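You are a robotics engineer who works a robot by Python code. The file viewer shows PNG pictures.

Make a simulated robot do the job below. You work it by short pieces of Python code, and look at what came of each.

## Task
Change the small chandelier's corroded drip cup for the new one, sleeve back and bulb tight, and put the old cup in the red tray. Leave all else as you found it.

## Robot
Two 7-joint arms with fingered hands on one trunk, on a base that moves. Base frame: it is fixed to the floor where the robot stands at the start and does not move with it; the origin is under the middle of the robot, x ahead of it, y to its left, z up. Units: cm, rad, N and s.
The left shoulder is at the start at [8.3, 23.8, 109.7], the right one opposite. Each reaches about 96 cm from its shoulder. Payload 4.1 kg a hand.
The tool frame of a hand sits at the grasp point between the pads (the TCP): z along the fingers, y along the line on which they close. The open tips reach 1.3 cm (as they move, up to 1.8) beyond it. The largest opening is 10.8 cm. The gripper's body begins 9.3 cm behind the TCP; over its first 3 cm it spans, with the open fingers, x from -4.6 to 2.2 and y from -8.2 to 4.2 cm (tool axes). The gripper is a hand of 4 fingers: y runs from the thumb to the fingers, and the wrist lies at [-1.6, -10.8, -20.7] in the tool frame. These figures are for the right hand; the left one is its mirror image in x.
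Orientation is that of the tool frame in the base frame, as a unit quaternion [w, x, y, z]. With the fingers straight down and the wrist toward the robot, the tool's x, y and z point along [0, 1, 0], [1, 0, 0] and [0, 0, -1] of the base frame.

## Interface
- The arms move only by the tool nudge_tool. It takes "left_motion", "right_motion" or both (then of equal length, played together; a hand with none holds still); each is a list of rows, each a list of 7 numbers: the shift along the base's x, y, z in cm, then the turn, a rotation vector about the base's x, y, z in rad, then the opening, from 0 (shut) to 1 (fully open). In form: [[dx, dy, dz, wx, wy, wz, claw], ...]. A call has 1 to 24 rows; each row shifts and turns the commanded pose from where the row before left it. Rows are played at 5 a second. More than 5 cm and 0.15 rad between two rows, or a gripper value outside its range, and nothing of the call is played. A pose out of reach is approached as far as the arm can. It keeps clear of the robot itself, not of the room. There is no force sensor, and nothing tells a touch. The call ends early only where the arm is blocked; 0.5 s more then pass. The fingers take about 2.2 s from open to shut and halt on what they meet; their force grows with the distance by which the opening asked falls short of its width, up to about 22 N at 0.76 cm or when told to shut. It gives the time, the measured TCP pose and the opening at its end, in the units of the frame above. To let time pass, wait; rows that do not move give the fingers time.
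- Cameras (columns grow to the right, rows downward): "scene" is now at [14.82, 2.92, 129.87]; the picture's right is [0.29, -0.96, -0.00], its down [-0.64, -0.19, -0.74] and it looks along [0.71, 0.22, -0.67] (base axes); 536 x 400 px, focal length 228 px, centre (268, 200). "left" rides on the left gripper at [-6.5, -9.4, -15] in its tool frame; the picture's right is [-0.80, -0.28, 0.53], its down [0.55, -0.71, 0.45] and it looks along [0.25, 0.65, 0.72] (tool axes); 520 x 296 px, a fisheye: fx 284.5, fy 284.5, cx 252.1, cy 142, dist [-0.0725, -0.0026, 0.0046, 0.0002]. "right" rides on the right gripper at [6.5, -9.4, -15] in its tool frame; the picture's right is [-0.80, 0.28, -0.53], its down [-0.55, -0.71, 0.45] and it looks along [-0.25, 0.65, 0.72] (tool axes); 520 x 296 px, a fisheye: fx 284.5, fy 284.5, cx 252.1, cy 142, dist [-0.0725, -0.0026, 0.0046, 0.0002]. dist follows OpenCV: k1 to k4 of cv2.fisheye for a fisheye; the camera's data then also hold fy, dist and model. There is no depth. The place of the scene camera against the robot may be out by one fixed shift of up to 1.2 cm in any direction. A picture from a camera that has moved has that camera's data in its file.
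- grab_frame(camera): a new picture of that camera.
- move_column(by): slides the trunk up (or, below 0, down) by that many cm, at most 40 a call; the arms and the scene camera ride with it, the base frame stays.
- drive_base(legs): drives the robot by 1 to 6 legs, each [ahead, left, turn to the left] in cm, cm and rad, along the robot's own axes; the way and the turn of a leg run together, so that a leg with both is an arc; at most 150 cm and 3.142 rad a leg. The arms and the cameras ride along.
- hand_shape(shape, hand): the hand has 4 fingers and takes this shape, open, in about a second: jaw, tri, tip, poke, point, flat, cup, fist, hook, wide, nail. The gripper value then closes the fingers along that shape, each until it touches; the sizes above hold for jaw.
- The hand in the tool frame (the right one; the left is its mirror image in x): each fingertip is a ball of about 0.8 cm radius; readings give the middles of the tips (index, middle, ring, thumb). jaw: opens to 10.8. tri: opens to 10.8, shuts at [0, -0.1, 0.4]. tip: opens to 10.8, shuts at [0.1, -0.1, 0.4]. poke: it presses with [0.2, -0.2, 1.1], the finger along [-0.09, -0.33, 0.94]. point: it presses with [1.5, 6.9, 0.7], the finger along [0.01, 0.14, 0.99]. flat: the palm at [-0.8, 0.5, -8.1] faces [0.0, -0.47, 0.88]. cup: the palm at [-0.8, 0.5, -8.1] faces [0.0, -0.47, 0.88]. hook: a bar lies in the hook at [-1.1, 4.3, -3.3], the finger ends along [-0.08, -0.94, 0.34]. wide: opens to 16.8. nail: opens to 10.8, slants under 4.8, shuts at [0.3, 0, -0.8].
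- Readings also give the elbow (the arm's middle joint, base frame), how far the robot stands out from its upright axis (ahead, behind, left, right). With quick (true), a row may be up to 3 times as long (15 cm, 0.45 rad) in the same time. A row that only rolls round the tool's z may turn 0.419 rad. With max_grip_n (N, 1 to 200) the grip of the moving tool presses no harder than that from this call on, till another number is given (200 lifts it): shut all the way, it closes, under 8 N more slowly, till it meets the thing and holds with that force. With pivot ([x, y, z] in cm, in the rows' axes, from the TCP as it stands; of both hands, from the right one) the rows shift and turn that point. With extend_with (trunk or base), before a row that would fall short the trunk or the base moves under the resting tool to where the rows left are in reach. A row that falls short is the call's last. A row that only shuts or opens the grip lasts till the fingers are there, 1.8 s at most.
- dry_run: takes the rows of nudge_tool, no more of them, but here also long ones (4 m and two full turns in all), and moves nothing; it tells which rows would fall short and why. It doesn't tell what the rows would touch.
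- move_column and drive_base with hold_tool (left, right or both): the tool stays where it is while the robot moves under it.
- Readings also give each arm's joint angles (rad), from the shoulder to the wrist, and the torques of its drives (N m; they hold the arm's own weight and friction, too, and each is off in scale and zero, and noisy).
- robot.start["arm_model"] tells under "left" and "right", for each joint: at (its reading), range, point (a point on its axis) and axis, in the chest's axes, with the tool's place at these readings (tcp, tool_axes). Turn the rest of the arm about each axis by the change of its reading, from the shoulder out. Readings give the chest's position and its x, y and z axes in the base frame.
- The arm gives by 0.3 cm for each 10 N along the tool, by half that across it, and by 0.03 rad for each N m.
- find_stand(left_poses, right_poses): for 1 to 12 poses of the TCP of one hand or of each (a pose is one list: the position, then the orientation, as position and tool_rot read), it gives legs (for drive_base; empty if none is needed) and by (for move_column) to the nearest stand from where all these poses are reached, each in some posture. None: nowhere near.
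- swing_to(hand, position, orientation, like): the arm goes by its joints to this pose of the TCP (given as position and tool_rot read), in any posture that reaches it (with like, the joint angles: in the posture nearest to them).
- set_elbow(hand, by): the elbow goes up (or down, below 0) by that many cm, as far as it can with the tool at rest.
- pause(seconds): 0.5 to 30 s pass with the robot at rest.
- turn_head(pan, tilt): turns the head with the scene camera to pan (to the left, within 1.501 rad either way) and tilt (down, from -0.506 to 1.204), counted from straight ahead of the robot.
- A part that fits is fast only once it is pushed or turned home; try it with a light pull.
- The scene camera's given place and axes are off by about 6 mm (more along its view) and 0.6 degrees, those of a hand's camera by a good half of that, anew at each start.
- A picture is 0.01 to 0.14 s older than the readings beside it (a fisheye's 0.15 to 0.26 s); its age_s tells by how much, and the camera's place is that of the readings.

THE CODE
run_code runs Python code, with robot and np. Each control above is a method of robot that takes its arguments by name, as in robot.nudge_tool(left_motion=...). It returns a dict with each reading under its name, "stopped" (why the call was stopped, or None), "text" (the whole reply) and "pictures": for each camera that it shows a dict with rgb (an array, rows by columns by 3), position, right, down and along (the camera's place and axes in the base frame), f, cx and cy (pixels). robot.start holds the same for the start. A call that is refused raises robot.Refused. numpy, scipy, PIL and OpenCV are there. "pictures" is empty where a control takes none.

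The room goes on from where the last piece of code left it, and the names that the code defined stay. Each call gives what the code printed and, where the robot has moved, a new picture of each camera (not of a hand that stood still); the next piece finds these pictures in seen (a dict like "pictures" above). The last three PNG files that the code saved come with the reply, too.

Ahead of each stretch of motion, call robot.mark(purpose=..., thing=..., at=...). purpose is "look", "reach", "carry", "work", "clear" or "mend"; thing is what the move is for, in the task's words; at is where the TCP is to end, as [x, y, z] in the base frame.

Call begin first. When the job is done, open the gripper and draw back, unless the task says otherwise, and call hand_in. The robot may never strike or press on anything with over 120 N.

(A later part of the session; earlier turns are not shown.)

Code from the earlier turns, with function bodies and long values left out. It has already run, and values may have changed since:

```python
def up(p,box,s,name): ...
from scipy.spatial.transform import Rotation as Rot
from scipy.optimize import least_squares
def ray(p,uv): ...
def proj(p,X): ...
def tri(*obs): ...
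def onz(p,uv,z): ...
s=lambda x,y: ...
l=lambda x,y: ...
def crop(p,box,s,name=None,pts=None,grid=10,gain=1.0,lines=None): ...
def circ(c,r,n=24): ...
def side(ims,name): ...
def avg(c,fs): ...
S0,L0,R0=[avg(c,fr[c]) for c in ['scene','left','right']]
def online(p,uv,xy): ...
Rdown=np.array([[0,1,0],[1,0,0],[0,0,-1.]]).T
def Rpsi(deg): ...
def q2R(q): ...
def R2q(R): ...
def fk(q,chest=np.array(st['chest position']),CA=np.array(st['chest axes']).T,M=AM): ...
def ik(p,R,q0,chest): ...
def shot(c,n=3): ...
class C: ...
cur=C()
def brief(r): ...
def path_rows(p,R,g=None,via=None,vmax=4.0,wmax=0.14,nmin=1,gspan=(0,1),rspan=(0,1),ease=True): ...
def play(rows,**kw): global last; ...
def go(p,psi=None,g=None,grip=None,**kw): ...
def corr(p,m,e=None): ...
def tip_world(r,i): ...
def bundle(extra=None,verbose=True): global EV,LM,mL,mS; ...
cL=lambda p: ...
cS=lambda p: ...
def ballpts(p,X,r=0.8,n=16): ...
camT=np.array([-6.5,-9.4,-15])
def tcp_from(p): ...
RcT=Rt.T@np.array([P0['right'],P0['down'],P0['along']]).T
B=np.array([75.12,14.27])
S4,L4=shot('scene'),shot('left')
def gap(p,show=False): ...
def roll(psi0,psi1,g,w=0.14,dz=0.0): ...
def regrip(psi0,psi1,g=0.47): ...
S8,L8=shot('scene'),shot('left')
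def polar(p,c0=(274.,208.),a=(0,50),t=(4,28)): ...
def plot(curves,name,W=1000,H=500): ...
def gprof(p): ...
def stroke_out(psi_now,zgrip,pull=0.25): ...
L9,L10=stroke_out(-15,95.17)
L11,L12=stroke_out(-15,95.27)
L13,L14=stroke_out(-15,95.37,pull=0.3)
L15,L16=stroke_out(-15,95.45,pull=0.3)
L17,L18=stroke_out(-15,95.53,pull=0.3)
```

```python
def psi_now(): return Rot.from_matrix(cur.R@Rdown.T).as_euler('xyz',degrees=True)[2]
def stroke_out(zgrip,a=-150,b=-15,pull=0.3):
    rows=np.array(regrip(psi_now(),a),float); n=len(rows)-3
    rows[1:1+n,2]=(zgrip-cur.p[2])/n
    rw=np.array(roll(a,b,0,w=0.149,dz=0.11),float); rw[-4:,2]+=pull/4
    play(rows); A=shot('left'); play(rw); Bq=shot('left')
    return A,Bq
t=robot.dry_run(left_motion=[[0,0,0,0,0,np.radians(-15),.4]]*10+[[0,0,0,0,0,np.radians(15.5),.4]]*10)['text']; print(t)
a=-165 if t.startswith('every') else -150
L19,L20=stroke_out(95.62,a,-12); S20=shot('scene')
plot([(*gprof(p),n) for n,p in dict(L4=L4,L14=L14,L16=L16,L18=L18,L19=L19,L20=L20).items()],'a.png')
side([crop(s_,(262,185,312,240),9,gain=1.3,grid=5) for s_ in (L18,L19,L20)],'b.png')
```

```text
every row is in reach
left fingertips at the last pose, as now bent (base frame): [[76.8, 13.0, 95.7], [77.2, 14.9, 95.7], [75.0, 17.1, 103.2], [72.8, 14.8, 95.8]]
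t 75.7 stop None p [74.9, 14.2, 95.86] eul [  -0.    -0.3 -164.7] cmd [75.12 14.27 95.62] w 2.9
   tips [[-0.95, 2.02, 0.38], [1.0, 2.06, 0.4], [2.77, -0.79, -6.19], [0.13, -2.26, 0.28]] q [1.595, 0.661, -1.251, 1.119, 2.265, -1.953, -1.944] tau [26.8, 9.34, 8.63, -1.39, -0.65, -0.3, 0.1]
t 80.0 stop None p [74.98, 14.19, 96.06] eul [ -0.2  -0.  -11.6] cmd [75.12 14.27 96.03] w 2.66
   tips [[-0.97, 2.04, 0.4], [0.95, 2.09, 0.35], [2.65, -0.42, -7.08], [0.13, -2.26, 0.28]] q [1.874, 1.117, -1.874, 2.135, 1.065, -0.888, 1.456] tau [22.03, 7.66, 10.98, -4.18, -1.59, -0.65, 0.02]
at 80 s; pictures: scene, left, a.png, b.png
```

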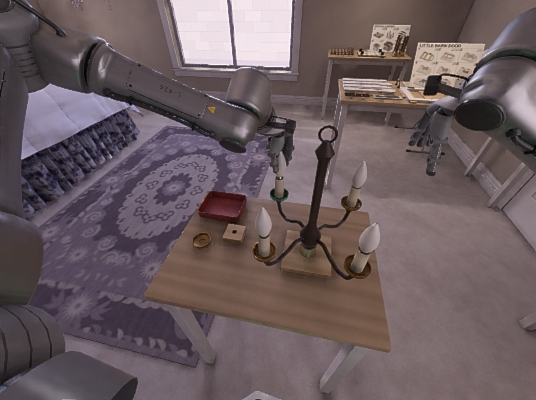

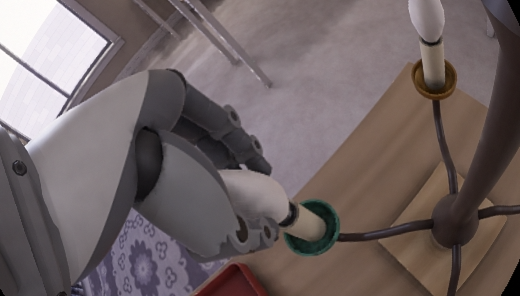

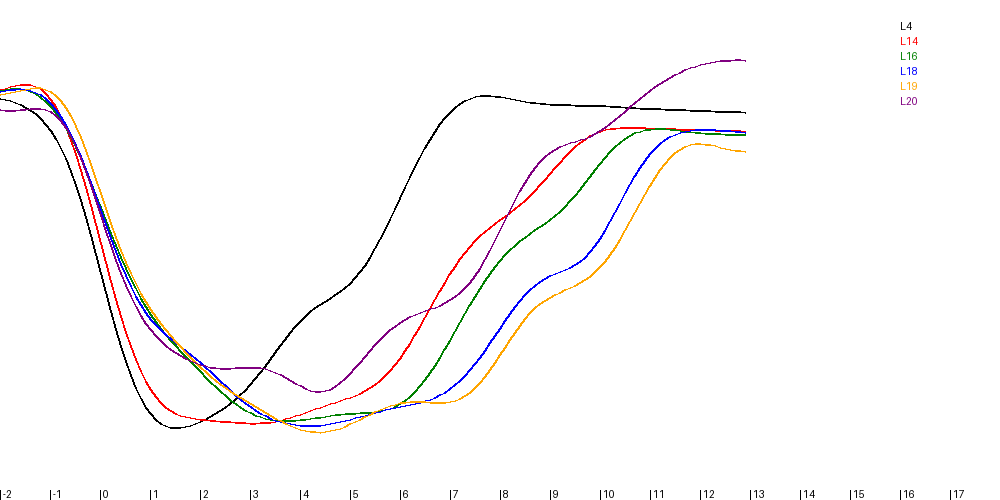

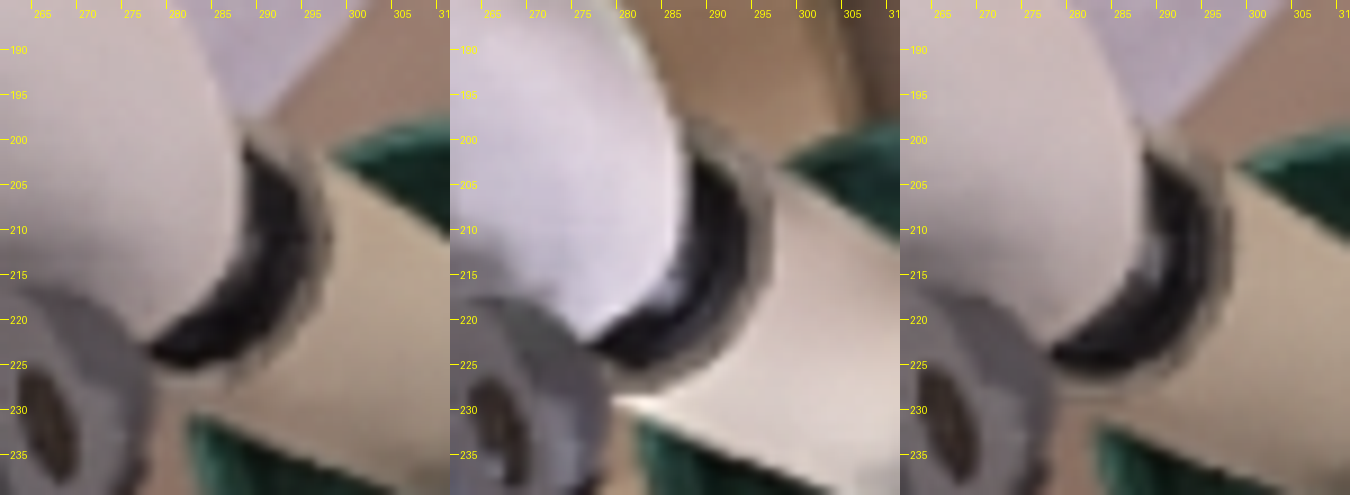

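```python
r=go(cur.p+[0,0,0.35]); L21=shot('left')
side([crop(s_,(262,185,312,240),9,gain=1.3,grid=5) for s_ in (L19,L20,L21)],'b.png')
```

```text
t 80.7 stop None p [74.96, 14.14, 96.07] eul [ -0.3   0.1 -11.6] cmd [75.12 14.27 96.38] w 2.61
   tips [[-1.06, 1.93, 0.49], [0.91, 2.08, 0.48], [2.65, -0.42, -7.08], [0.13, -2.26, 0.28]] q [1.878, 1.119, -1.873, 2.136, 1.072, -0.89, 1.452] tau [25.4, 9.21, 12.7, -4.87, -2.26, -0.79, 0.09]
at 81 s; pictures: scene, b.png
```

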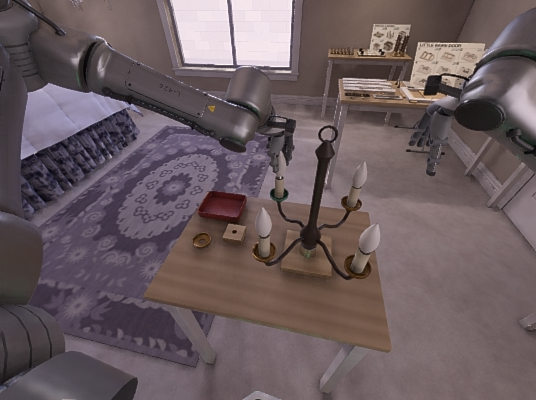

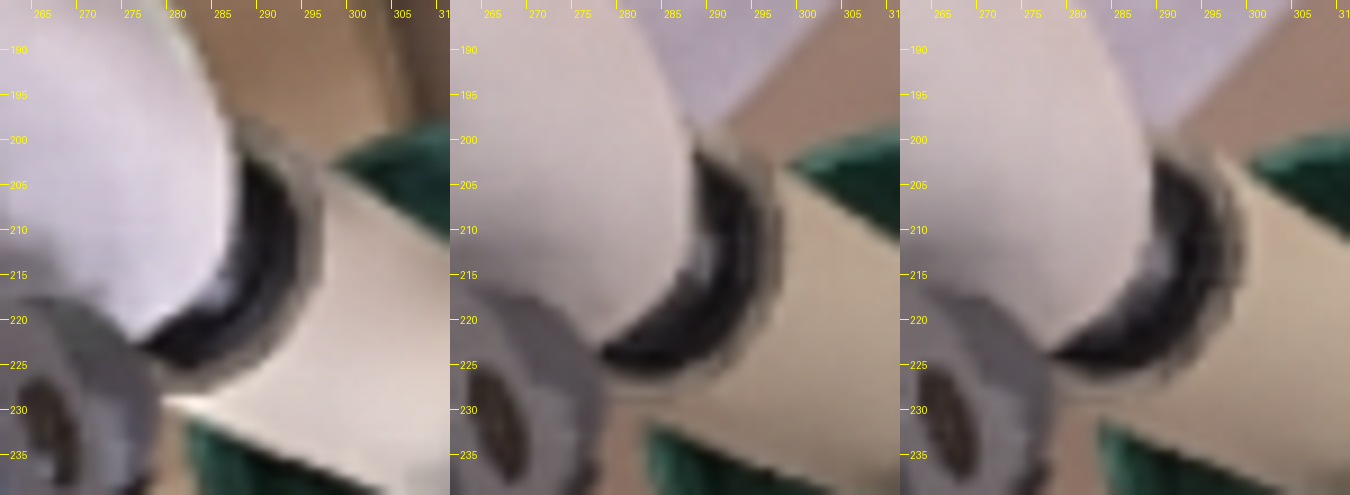

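```python
L22,L23=stroke_out(95.7,-155,-15,pull=0.35); S23=shot('scene')
side([crop(s_,(262,185,312,240),9,gain=1.3,grid=5) for s_ in (L21,L22,L23)],'b.png')
```

```text
t 85.9 stop None p [75.05, 14.36, 95.78] eul [  -0.3   -0.  -154.7] cmd [75.12 14.27 95.7 ] w 3.01
   tips [[-1.04, 2.1, 0.46], [1.0, 2.24, 0.35], [2.8, -0.77, -6.53], [0.05, -2.18, 0.31]] q [1.606, 0.709, -1.279, 1.15, 2.321, -1.854, -1.808] tau [26.36, 9.4, 9.2, -1.25, -0.16, -0.28, 0.18]
t 90.1 stop None p [74.99, 14.24, 96.33] eul [ -0.1   0.2 -14.8] cmd [75.12 14.27 96.16] w 2.75
   tips [[-1.01, 2.02, 0.41], [1.1, 2.14, 0.38], [2.67, -0.42, -7.06], [0.19, -2.15, 0.33]] q [1.943, 1.115, -1.962, 2.122, 1.089, -0.794, 1.408] tau [19.93, 3.76, 9.4, -3.63, -1.05, 0.04, 0.13]
at 90 s; pictures: scene, left, b.png
```

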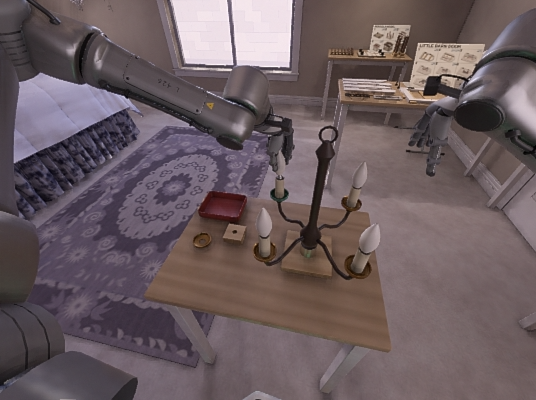

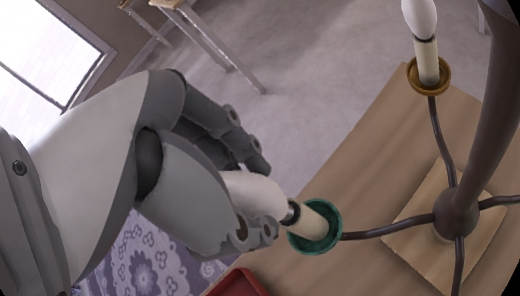

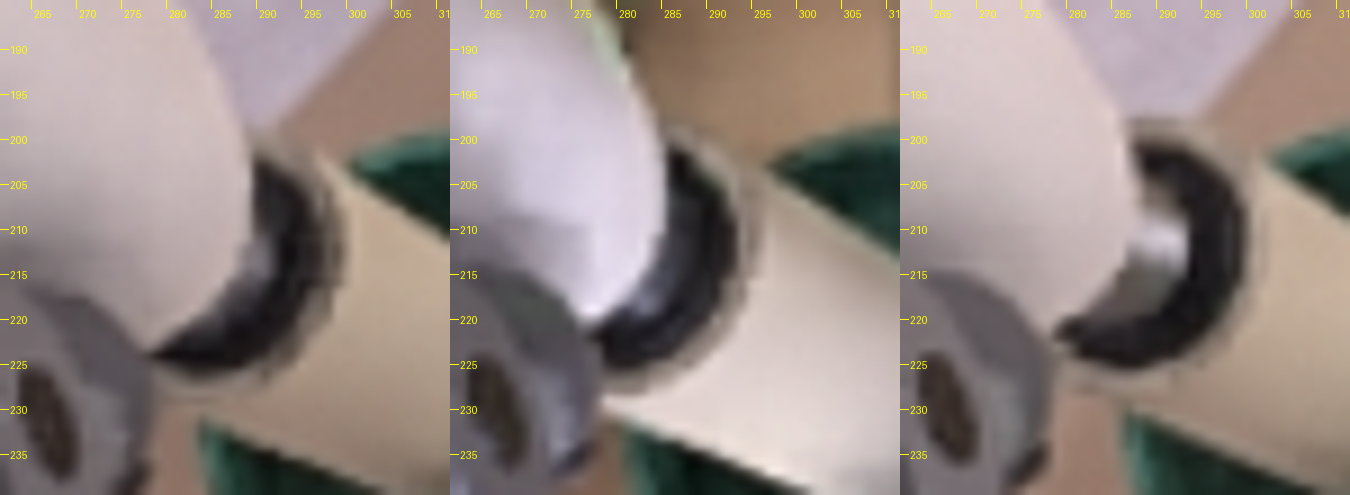

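```python
robot.mark(purpose="carry",thing="bulb to the hole in the wooden block",at=[65.85,26.27,78.0])
r=go([*B,99.0],vmax=1.0); S24,L24=shot('scene'),shot('left'); r24=r
c=cL(L24)
crop(L24,(225,160,350,275),9,'a.png',gain=1.3,grid=5,pts=np.r_[proj(c,circ(LM['gcup'],2.8)),proj(c,circ([*B,91.6],1.25,16))])
crop(S24,(255,130,305,205),14,'b.png',gain=1.4,grid=5)
print(tcp_from(L24)[0])
```

```text
t 91.2 stop None p [75.04, 14.54, 99.06] eul [ -0.1   0.2 -14.8] cmd [75.12 14.27 99.  ] w 2.75
   tips [[-0.88, 2.07, 0.33], [1.1, 2.14, 0.38], [2.67, -0.42, -7.06], [0.19, -2.15, 0.33]] q [2.011, 1.126, -1.97, 2.115, 1.182, -0.792, 1.354] tau [19.26, 3.19, 9.19, -4.12, -0.99, 0.09, 0.13]
[75.18 14.3  99.12]
at 91 s; pictures: scene, left, a.png, b.png
```

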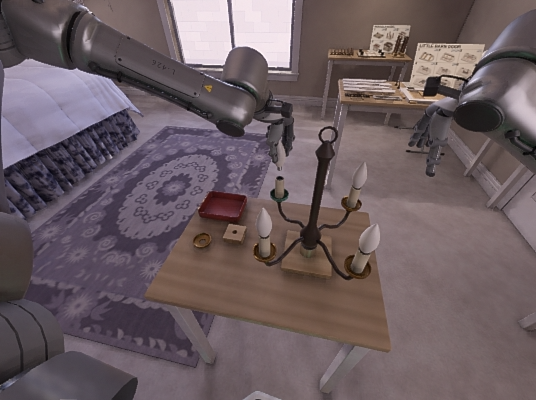

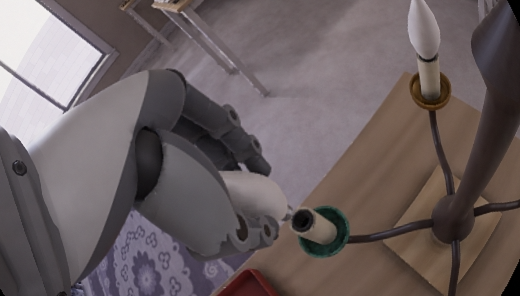

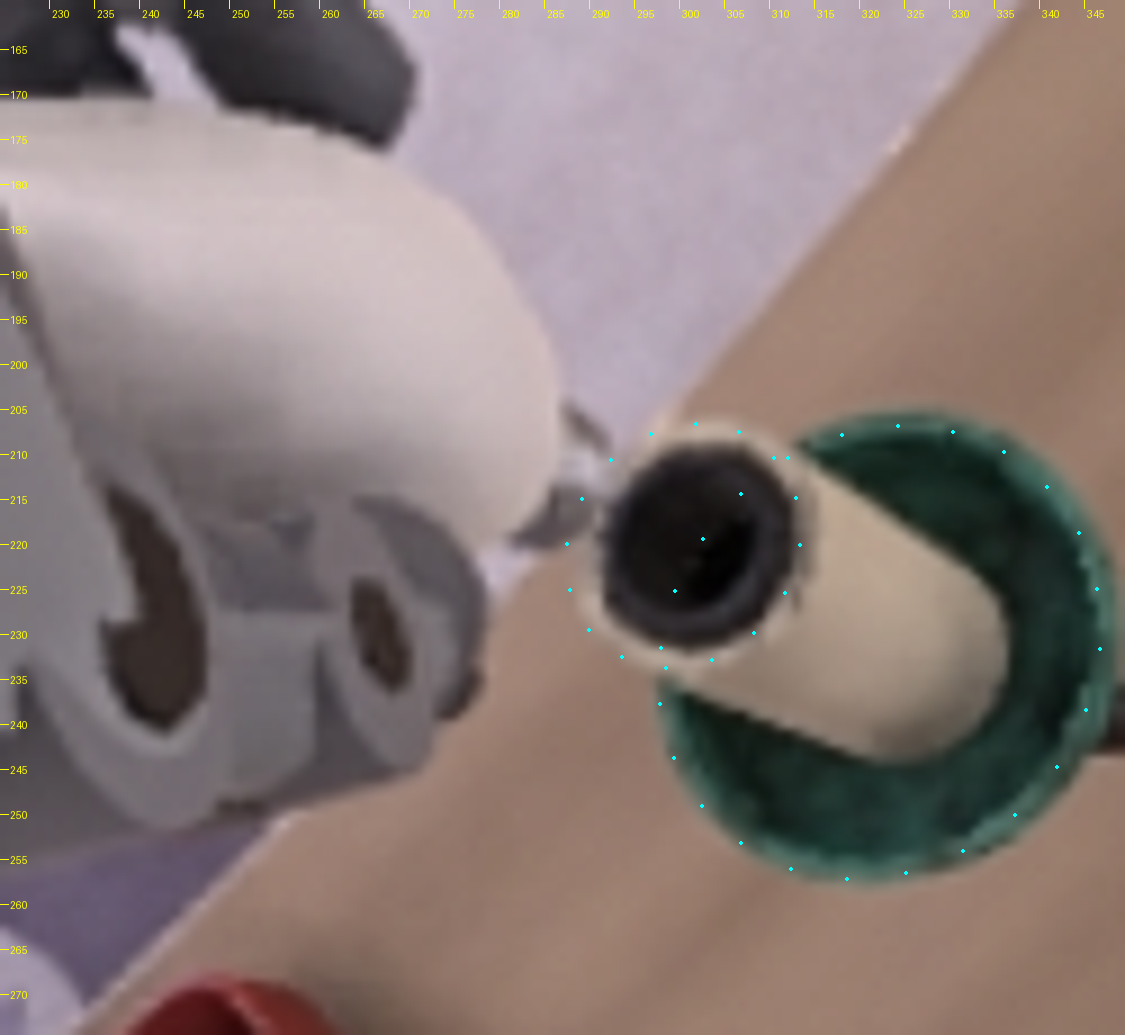

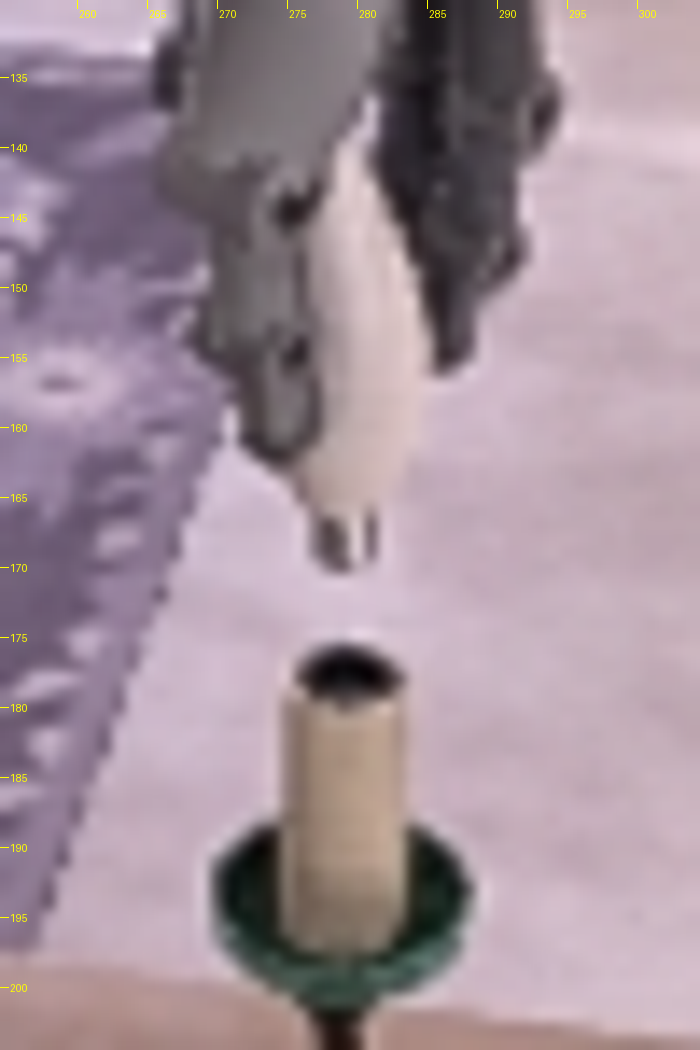

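```python
H=np.array([65.85,26.27])
rows=path_rows([*H,80.0],Rpsi(-60),0,via=[[67,25,101],[*H,92]],vmax=3.5)
t=robot.dry_run(left_motion=rows.tolist())['text']; print(len(rows),t)
if t.startswith('every'):
    r=play(rows); S25,L25=shot('scene'),shot('left'); r25=r
    c=cL(L25)
    crop(L25,(235,165,350,275),9,'a.png',gain=1.3,grid=5,pts=np.r_[proj(c,circ(LM['hole'],.72,12)),proj(c,[LM[k] for k in ('bFL','bFR','bNL','bNR')])])
    crop(S25,(210,190,260,250),16,'b.png',gain=1.4,grid=5,pts=proj(cS(S25),[[*H,z] for z in (74.33,75.5,77,80,85)]))
    print(tcp_from(L25)[0])
```

```text
10 every row is in reach
left fingertips at the last pose, as now bent (base frame): [[66.0, 24.1, 79.8], [67.7, 24.9, 79.8], [67.9, 28.0, 87.3], [64.7, 28.2, 79.9]]
t 94.0 stop None p [65.75, 26.27, 80.18] eul [ -0.2   0.2 -59.8] cmd [65.85 26.27 80.  ] w 2.88
   tips [[-1.04, 2.03, 0.5], [0.89, 2.14, 0.41], [2.67, -0.42, -7.06], [0.14, -2.34, 0.31]] q [1.66, 1.37, -2.091, 2.162, 1.51, -0.272, -0.002] tau [16.69, 4.56, 8.69, -0.94, -0.71, 0.77, 0.23]
[65.82 26.35 80.2 ]
at 94 s; pictures: scene, left, a.png, b.png
```

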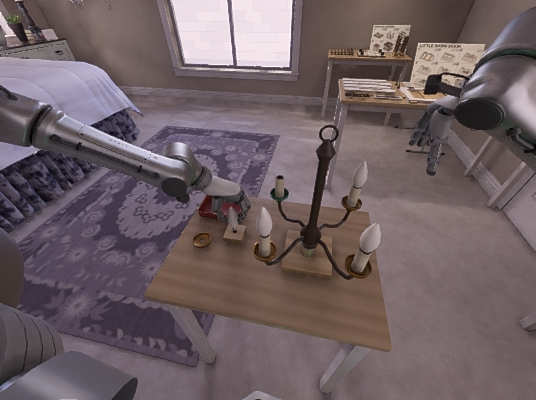

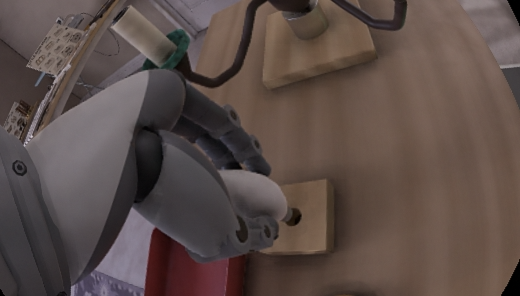

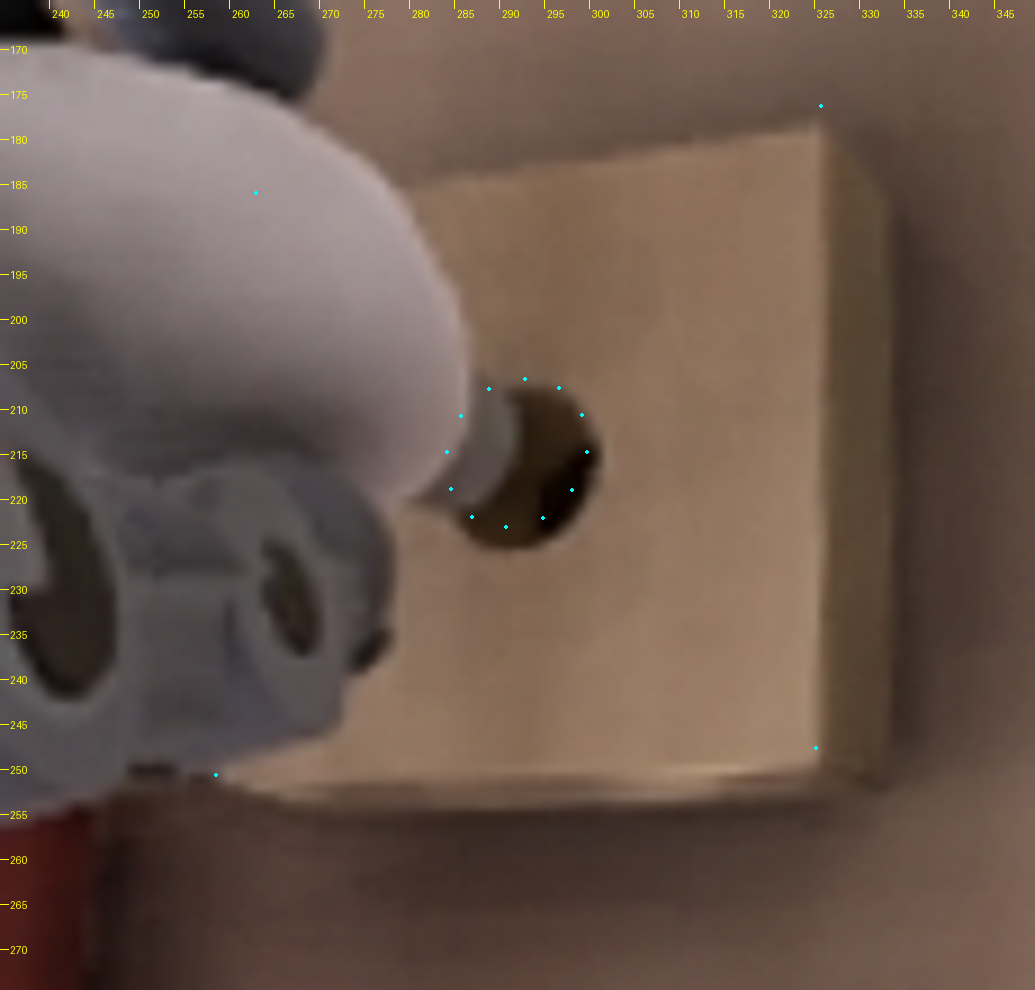

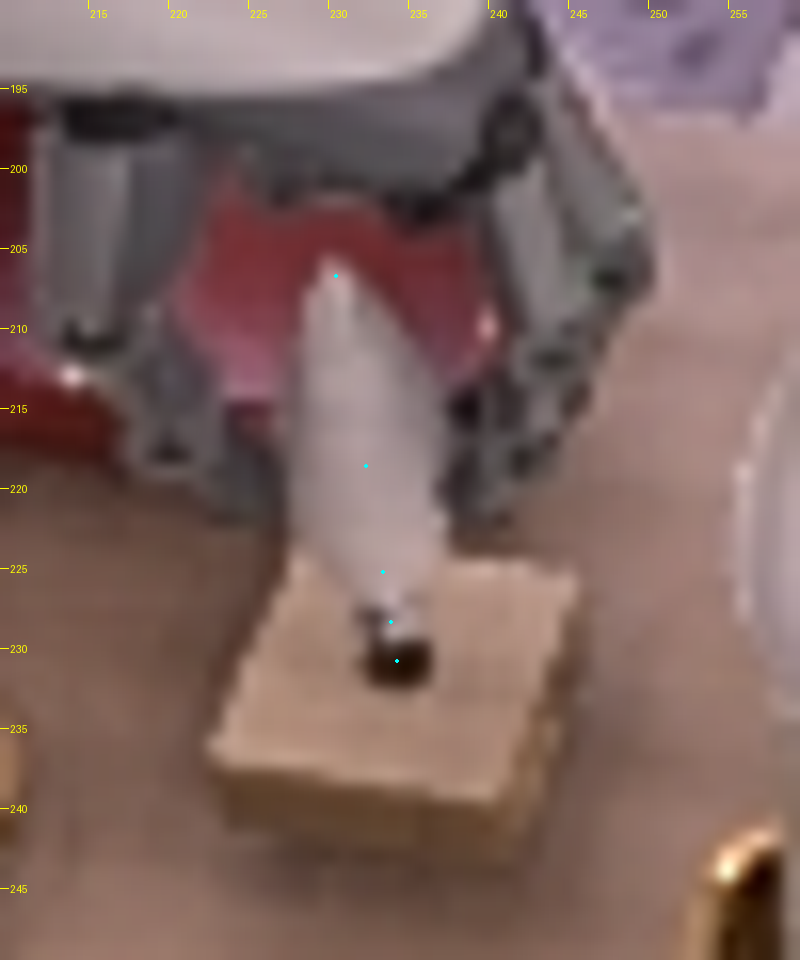

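```python
CT0=dict(L0); CT0.update(position=camT.astype(float),right=RcT[:,0],down=RcT[:,1],along=RcT[:,2])
CT=corr(CT0,mL)
def tz(uv,z):
    o,d=ray(CT,uv); return o+d*(z-o[2])/d[2]
print('axis',proj(CT,[[0,0,z] for z in (0,3,4.5,5.85,7.4,9.3,13.4)]))
print('hole',tz((292.9,216.4),5.85),'socket top L24',tz((302.0,220.3),7.4),'cup L24',tz((323,231.2),13.4),'cup L5',tz((307,225.3),9.35))
def fitcirc(pts,z,r=None,cam=None):
    Q=np.array([tz(p,z)[:2] for p in pts])
    f=lambda x:np.linalg.norm(Q-x[:2],axis=1)-(x[2] if r is None else r)
    s_=least_squares(f,np.r_[Q.mean(0)*0,1.0]); return s_.x,s_.fun.std()
print('base',fitcirc([(290.5,208),(292,211),(291.8,215),(290,218.5),(287,220.7),(284.5,221.3)],4.5,0.62),fitcirc([(290.5,208),(292,211),(291.8,215),(290,218.5),(287,220.7),(284.5,221.3)],4.5))
print('holec',fitcirc([(290.5,207.7),(295,207.4),(299,209.7),(301.2,215),(299.7,220.5),(295.5,224.5),(290.5,225.5),(286.5,223.7)],5.85))
side([crop(L25,(270,195,310,235),16,gain=1.8,grid=5,pts=np.r_[proj(CT,circ([0,0,4.5],.62,16))]),crop(L24,(270,195,320,240),14,gain=1.2,grid=5,pts=np.r_[proj(CT,circ([0,0,4.5],.62,16)),proj(CT,circ([0,0,7.4],1.25,16))])],'a.png')
```

```text
axis [[255.16 194.81]
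 [276.25 206.76]
 [285.04 211.65]
 [292.13 215.56]
 [299.44 219.55]
 [307.36 223.83]
 [321.35 231.3 ]]
hole [-0.03 -0.1   5.85] socket top L24 [-0.19 -0.19  7.4 ] cup L24 [-0.17 -0.08 13.4 ] cup L5 [ 0.1  -0.1   9.35]
base (array([ 0.06, -0.16,  1.  ]), np.float64(0.004498329840366806)) (array([ 0.07, -0.15,  0.63]), np.float64(0.003139343629285154))
holec (array([ 0.01, -0.07,  0.8 ]), np.float64(0.007095087645049177))
at 94 s; pictures: a.png
```

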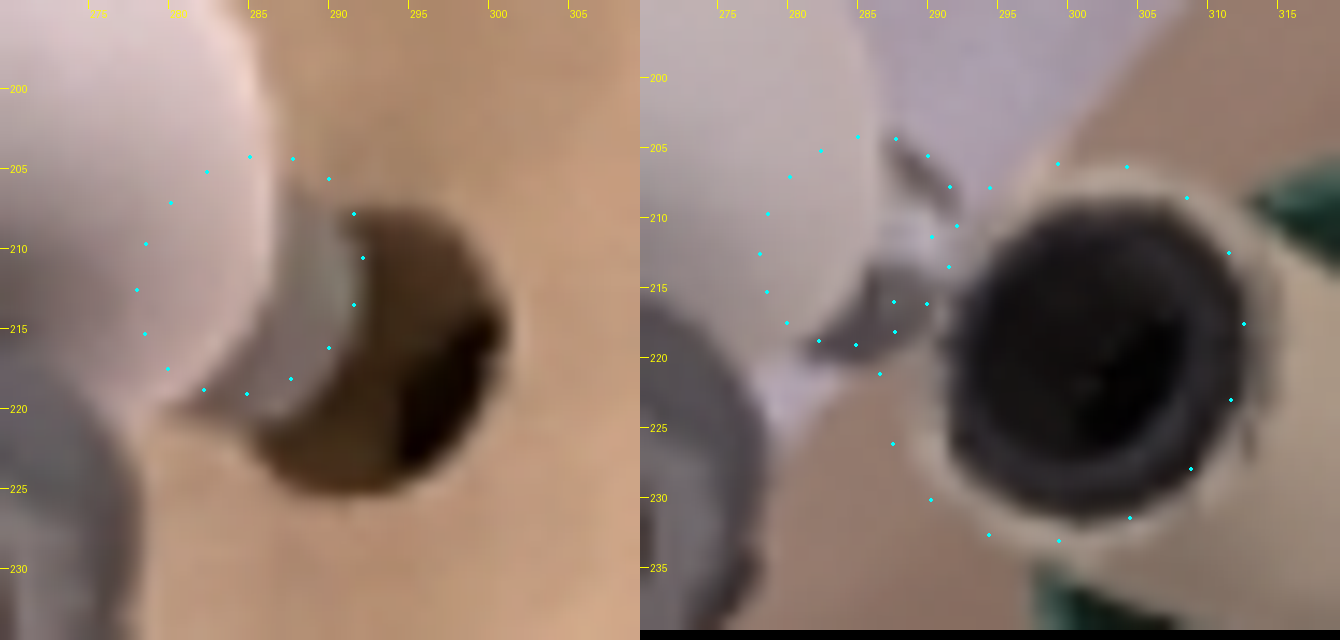

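```python
d=cur.R@np.array([-0.04,0.08,0])
r=go([cur.p[0]+d[0],cur.p[1]+d[1],77.45],vmax=0.8); S26,L26=shot('scene'),shot('left'); r26=r
side([crop(L26,(235,165,325,255),8,gain=1.5,grid=5),crop(S26,(210,195,260,250),13,gain=1.4,grid=5,pts=proj(cS(S26),[[*H,z] for z in (74.33,77,80,82.5)]))],'a.png')
print(tcp_from(L26)[0])
```

```text
t 96.2 stop None p [65.78, 26.31, 77.71] eul [ -0.2   0.2 -59.8] cmd [65.86 26.18 77.45] w 2.84
   tips [[-1.04, 2.03, 0.5], [0.89, 2.14, 0.41], [2.67, -0.42, -7.06], [0.14, -2.34, 0.31]] q [1.583, 1.347, -2.08, 2.142, 1.381, -0.239, 0.084] tau [17.02, 5.89, 8.72, -0.5, -0.57, 0.69, 0.23]
[65.87 26.3  77.81]
at 96 s; pictures: scene, left, a.png
```

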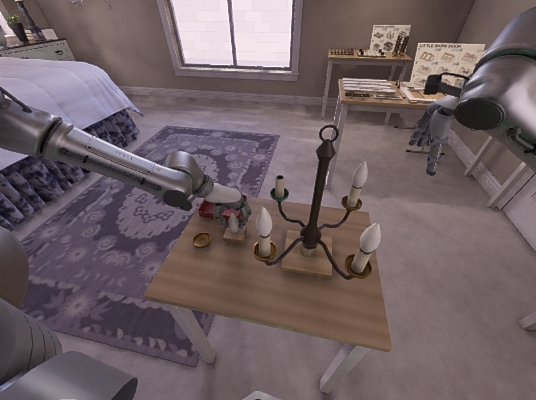

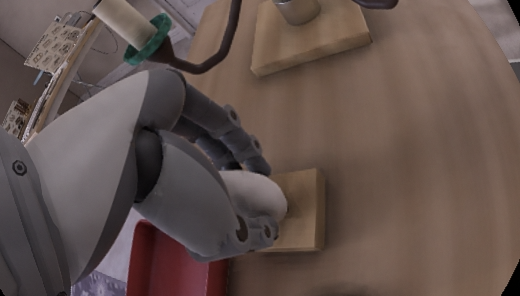

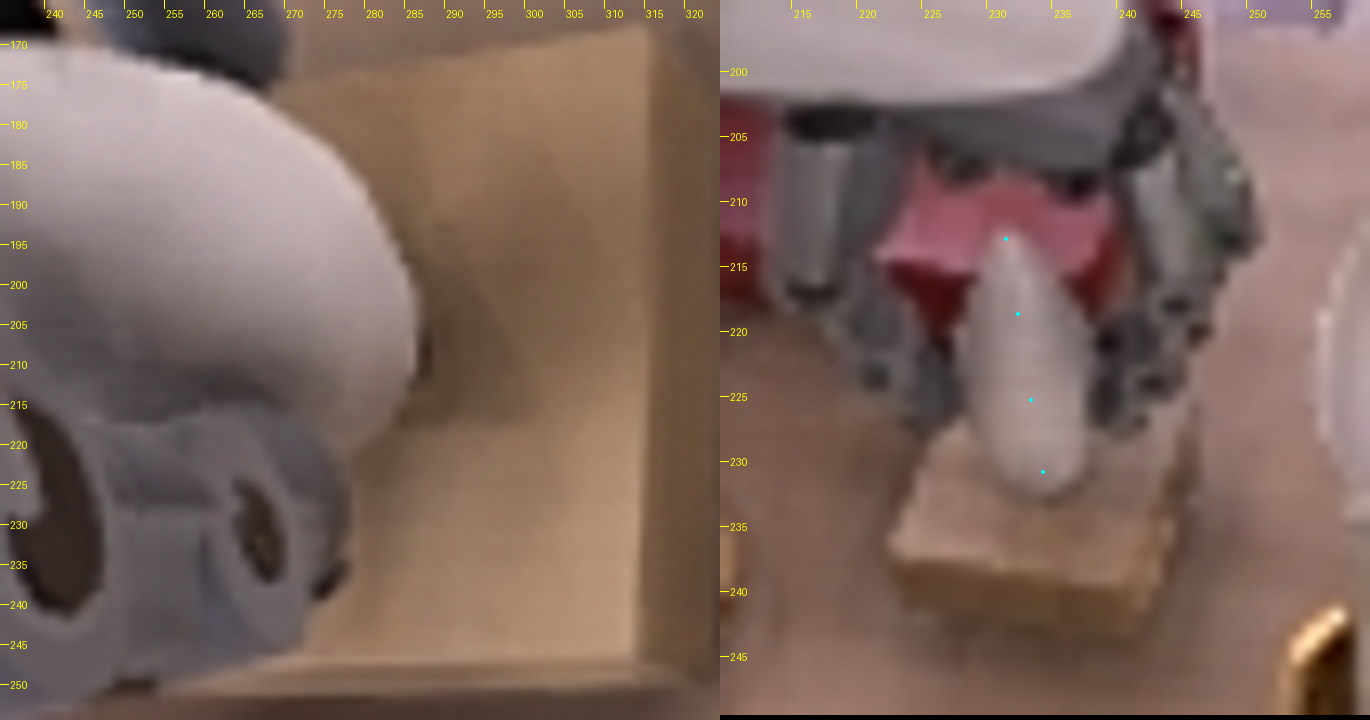

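```python
r=play([[0,0,-0.25,0,0,0,0],[0,0,0,0,0,0,0]]); L27=shot('left'); bulb_park=cur.p.copy()
robot.mark(purpose="clear",thing="bulb",at=[65.85,26.25,86])
r=play([[0,0,0,0,0,0,0.48]]); S28,L28=shot('scene'),shot('left'); r28=r
side([crop(L27,(205,150,325,255),6,gain=1.5,grid=10),crop(L28,(205,150,325,255),6,gain=1.5,grid=10)],'a.png')
crop(S28,(210,195,260,250),13,'b.png',gain=1.4,grid=5,pts=proj(cS(S28),[[*H,z] for z in (74.33,77,80,82.5)]))
```

```text
t 97.1 stop None p [65.61, 26.16, 77.49] eul [ -0.1   0.1 -59.8] cmd [65.86 26.18 77.2 ] w 2.87
   tips [[-1.04, 2.03, 0.5], [0.89, 2.14, 0.41], [2.67, -0.42, -7.06], [0.14, -2.34, 0.31]] q [1.573, 1.347, -2.075, 2.142, 1.358, -0.239, 0.099] tau [16.35, 5.61, 8.06, -0.81, -0.46, 0.62, 0.17]
t 98.6 stop None p [65.64, 26.1, 77.52] eul [ -0.2   0.2 -59.8] cmd [65.86 26.18 77.2 ] w 5.14
   tips [[-0.92, 3.39, 0.36], [1.01, 3.48, 0.36], [2.72, -0.75, -6.0], [0.22, -3.37, 0.29]] q [1.571, 1.347, -2.075, 2.142, 1.358, -0.239, 0.099] tau [17.08, 5.57, 8.89, -0.65, -0.65, 0.75, 0.16]
at 99 s; pictures: scene, left, a.png, b.png
```

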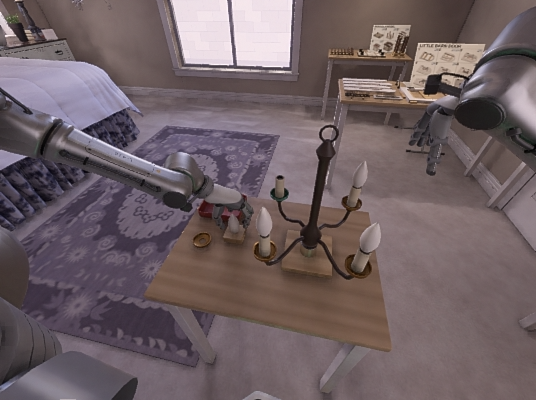

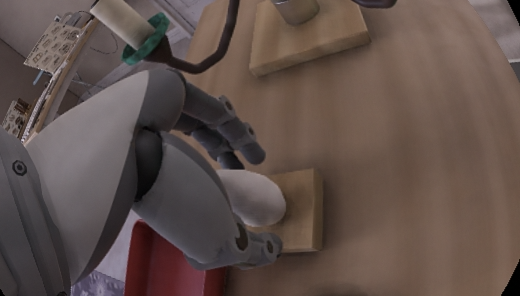

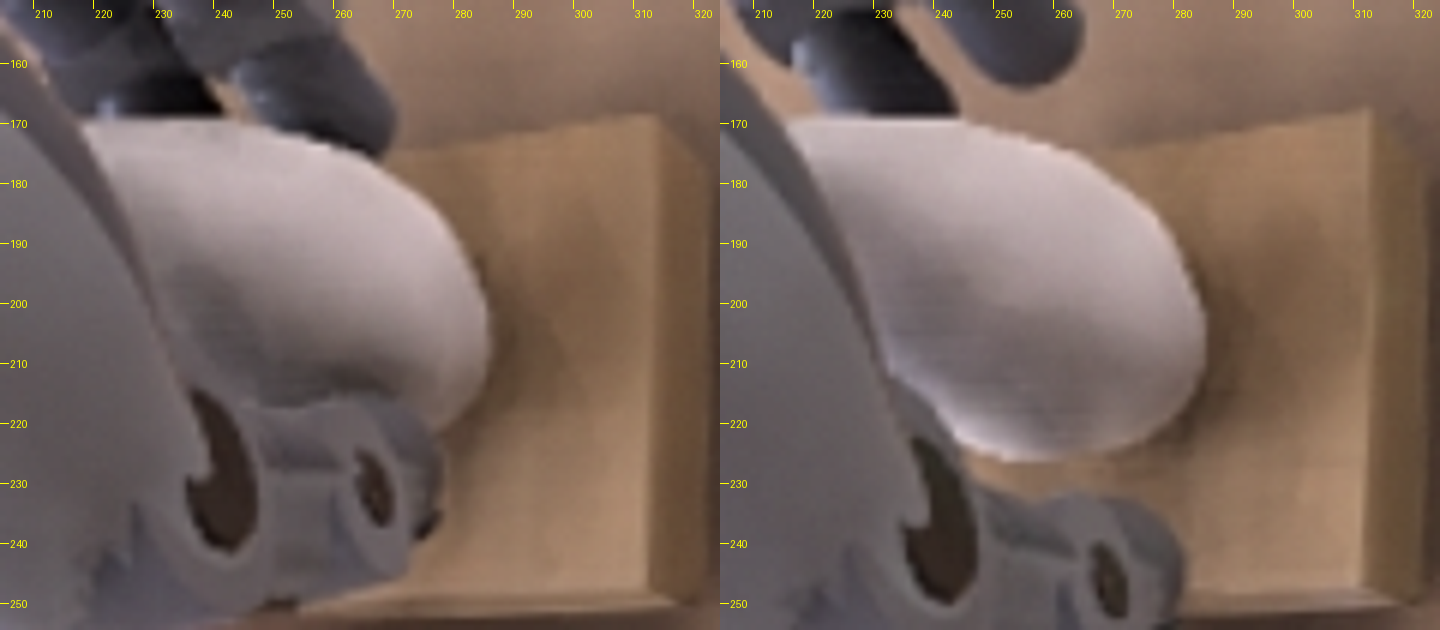

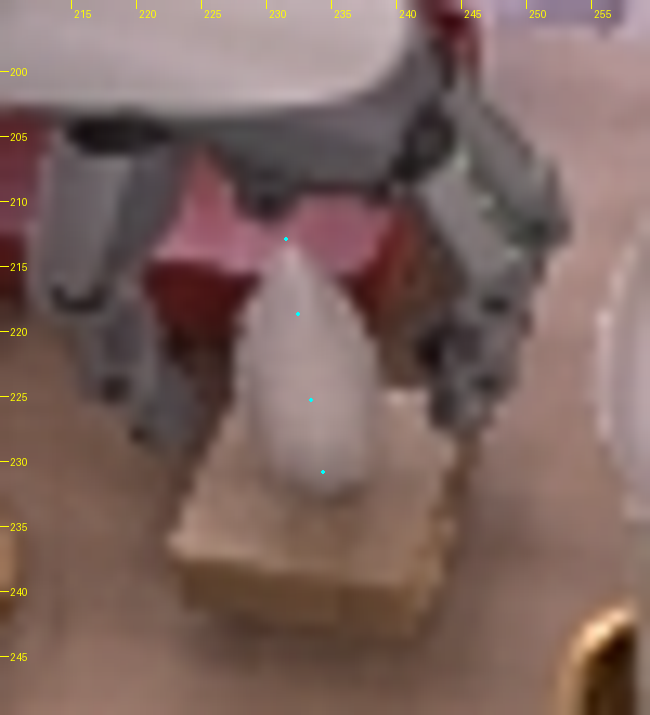

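```python
def poly_rows(pts,R=None,g=None,rad=4.0,vmax=3.5,wmax=0.14,v0=1.0,v1=1.0,acc=1.0,rspan=(0,1),gspan=(0,1)):
    R=cur.R if R is None else (Rpsi(R) if np.isscalar(R) else R); g=cur.g if g is None else g
    P_=[cur.p]+[np.array(p,float) for p in pts]; D=[P_[0]]
    rads=rad if np.ndim(rad) else [rad]*len(P_)
    for i in range(1,len(P_)-1):
        a,b,c=P_[i-1:i+2]; la,lc=np.linalg.norm(a-b),np.linalg.norm(c-b)
        ra=min(rads[i-1],la*(0.5 if i>1 else .9)); rc=min(rads[i-1],lc*(0.5 if i<len(P_)-2 else .9))
        A=b+(a-b)/la*ra; Cc=b+(c-b)/lc*rc
        D+=[(1-t)**2*A+2*t*(1-t)*b+t*t*Cc for t in np.linspace(0,1,20)]
    D=np.array(D+[P_[-1]]); L=np.r_[0,np.cumsum(np.linalg.norm(np.diff(D,axis=0),axis=1))]
    rv=Rot.from_matrix(R@cur.R.T).as_rotvec(); sp=lambda s_,a:np.clip((s_-a[0])/(a[1]-a[0]),0,1)
    for n in range(1,25):
        k=np.arange(n); w=np.minimum(vmax,np.minimum(v0+acc*k,v1+acc*k[::-1]))
        if w.sum()<L[-1]: continue
        u=np.r_[0,np.cumsum(w)]/w.sum()
        X=np.stack([np.interp(u*L[-1],L,D[:,j]) for j in range(3)],1)
        rows=np.c_[np.diff(X,axis=0),np.diff(sp(u,rspan))[:,None]*rv,(cur.g+(g-cur.g)*sp(u,gspan))[1:]]
        if np.linalg.norm(rows[:,3:6],axis=1).max()<=wmax: return rows
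    raise Exception('too long')
def safe(rows,**kw):
    t=robot.dry_run(left_motion=np.array(rows).tolist())['text']
    if not t.startswith('every'): print(t); raise Exception('reach')
    return play(rows,**kw)
robot.mark(purpose="reach",thing="sleeve",at=[75.12,14.27,90.8])
rows=poly_rows([[*cur.p[:2],88.5],[69,22,96],[*B,97.5],[*B,90.6]],-90,0.46,rad=3.5,rspan=(.15,.85),v1=0.7)
print((cur.p+np.cumsum(rows[:,:3],0)).round(1))
r=safe(rows); S29,L29=shot('scene'),shot('left'); r29=r
crop(L29,(215,140,335,270),8,'a.png',gain=1.4,grid=5,pts=np.r_[proj(CT,circ([0,0,-.85],1.27,16)),proj(CT,circ([0,0,5.1],2.85,24))])
crop(S29,(255,150,305,210),14,'b.png',gain=1.4,grid=5)
print(tcp_from(L29)[0])
```

```text
[[65.9 26.2 78.2]
 [65.9 26.2 80.2]
 [65.9 26.2 83.1]
 [65.9 26.1 86.6]
 [66.5 25.3 89.9]
 [67.6 23.8 92.8]
 [69.1 21.9 95.3]
 [71.1 19.4 96.5]
 [73.2 16.7 97. ]
 [75.  14.5 95.6]
 [75.1 14.3 93. ]
 [75.1 14.3 91.3]
 [75.1 14.3 90.6]]
t 102.3 stop None p [75.02, 14.34, 90.77] eul [ -0.1   0.  -89.8] cmd [75.12 14.27 90.6 ] w 5.02
   tips [[-0.93, 3.3, 0.45], [1.06, 3.28, 0.39], [2.72, -0.75, -6.0], [0.31, -3.27, 0.32]] q [1.656, 1.03, -1.599, 1.658, 2.313, -0.881, -0.885] tau [22.33, 7.13, 10.19, -2.81, -0.14, 0.33, 0.15]
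[75.08 14.22 90.78]
at 102 s; pictures: scene, left, a.png, b.png
```

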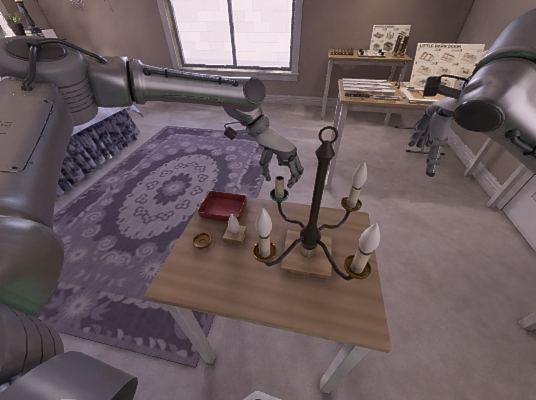

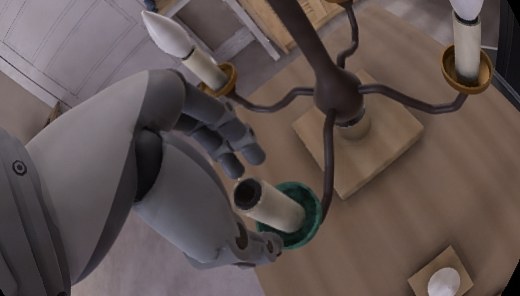

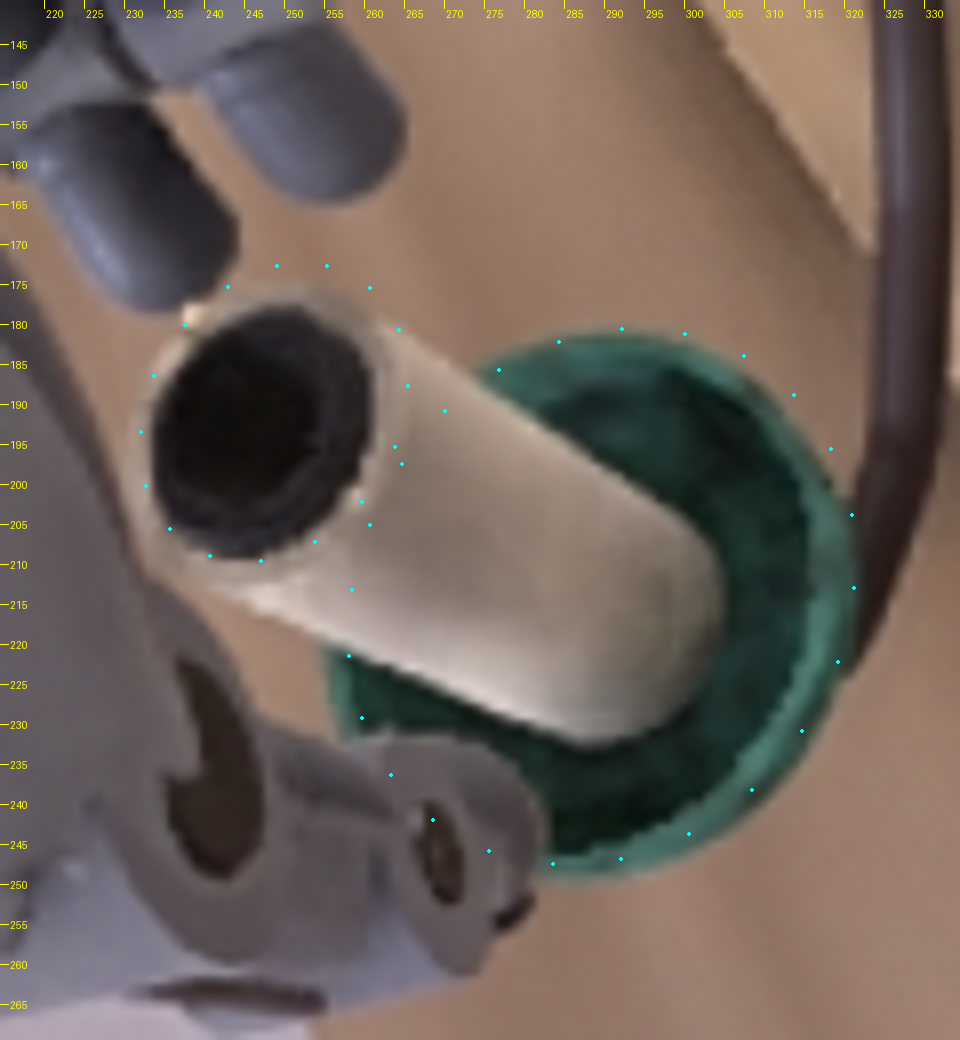

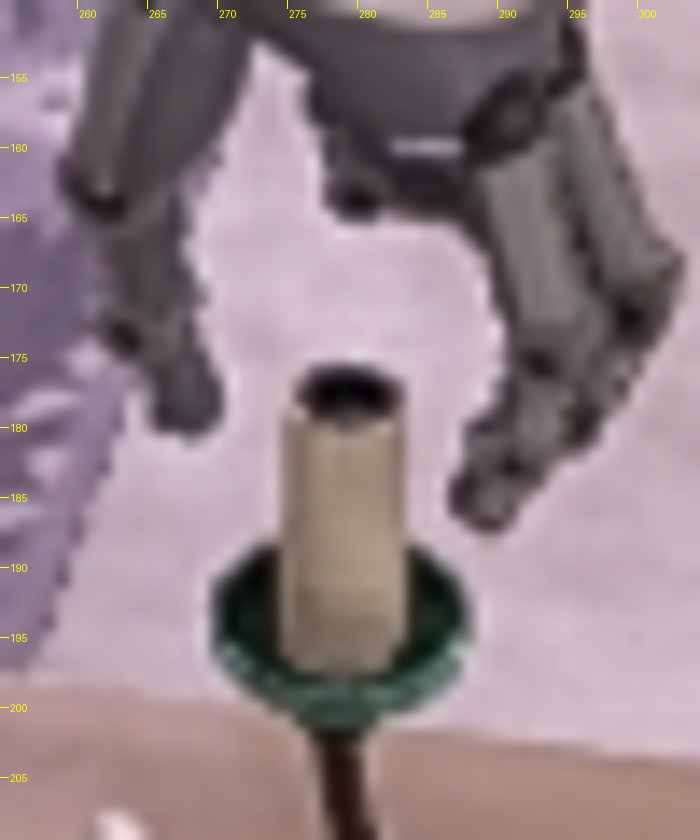

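```python
r=play([[0,0,0,0,0,0,0]],max_grip_n=7); L30=shot('left'); sleeve_home=cur.p.copy()
robot.mark(purpose="carry",thing="sleeve, off the socket to a free spot on the table",at=[53,28,78.3])
r=play(poly_rows([[*B,98.8]],v0=0.5,v1=0.8,acc=0.5,vmax=1.6)); S31,L31=shot('scene'),shot('left'); r31=r
side([crop(L30,(215,140,345,270),5,gain=1.4,grid=10),crop(L31,(215,140,355,270),5,gain=1.4,grid=10)],'a.png')
crop(S31,(255,130,305,210),13,'b.png',gain=1.4,grid=5)
print(tcp_from(L31)[0])
```

```text
t 104.4 stop None p [75.02, 14.32, 90.78] eul [ -0.1   0.  -89.8] cmd [75.12 14.27 90.6 ] w 1.84
   tips [[-1.0, 1.61, 0.56], [0.99, 1.66, 0.37], [2.71, -0.84, -6.5], [0.07, -1.9, 0.28]] q [1.656, 1.03, -1.599, 1.658, 2.313, -0.881, -0.885] tau [22.38, 7.7, 10.21, -2.92, -0.31, 0.25, 0.18]
t 106.3 stop None p [75.07, 14.37, 99.11] eul [ -0.1   0.  -89.8] cmd [75.12 14.27 98.8 ] w 1.93
   tips [[-0.96, 1.56, 0.44], [0.88, 1.7, 0.38], [2.7, -0.5, -6.97], [0.07, -1.9, 0.28]] q [1.772, 1.065, -1.56, 1.621, 2.384, -1.009, -0.848] tau [21.85, 5.22, 10.24, -3.28, -0.19, 0.41, 0.13]
[74.98 14.35 99.  ]
at 106 s; pictures: scene, left, a.png, b.png
```

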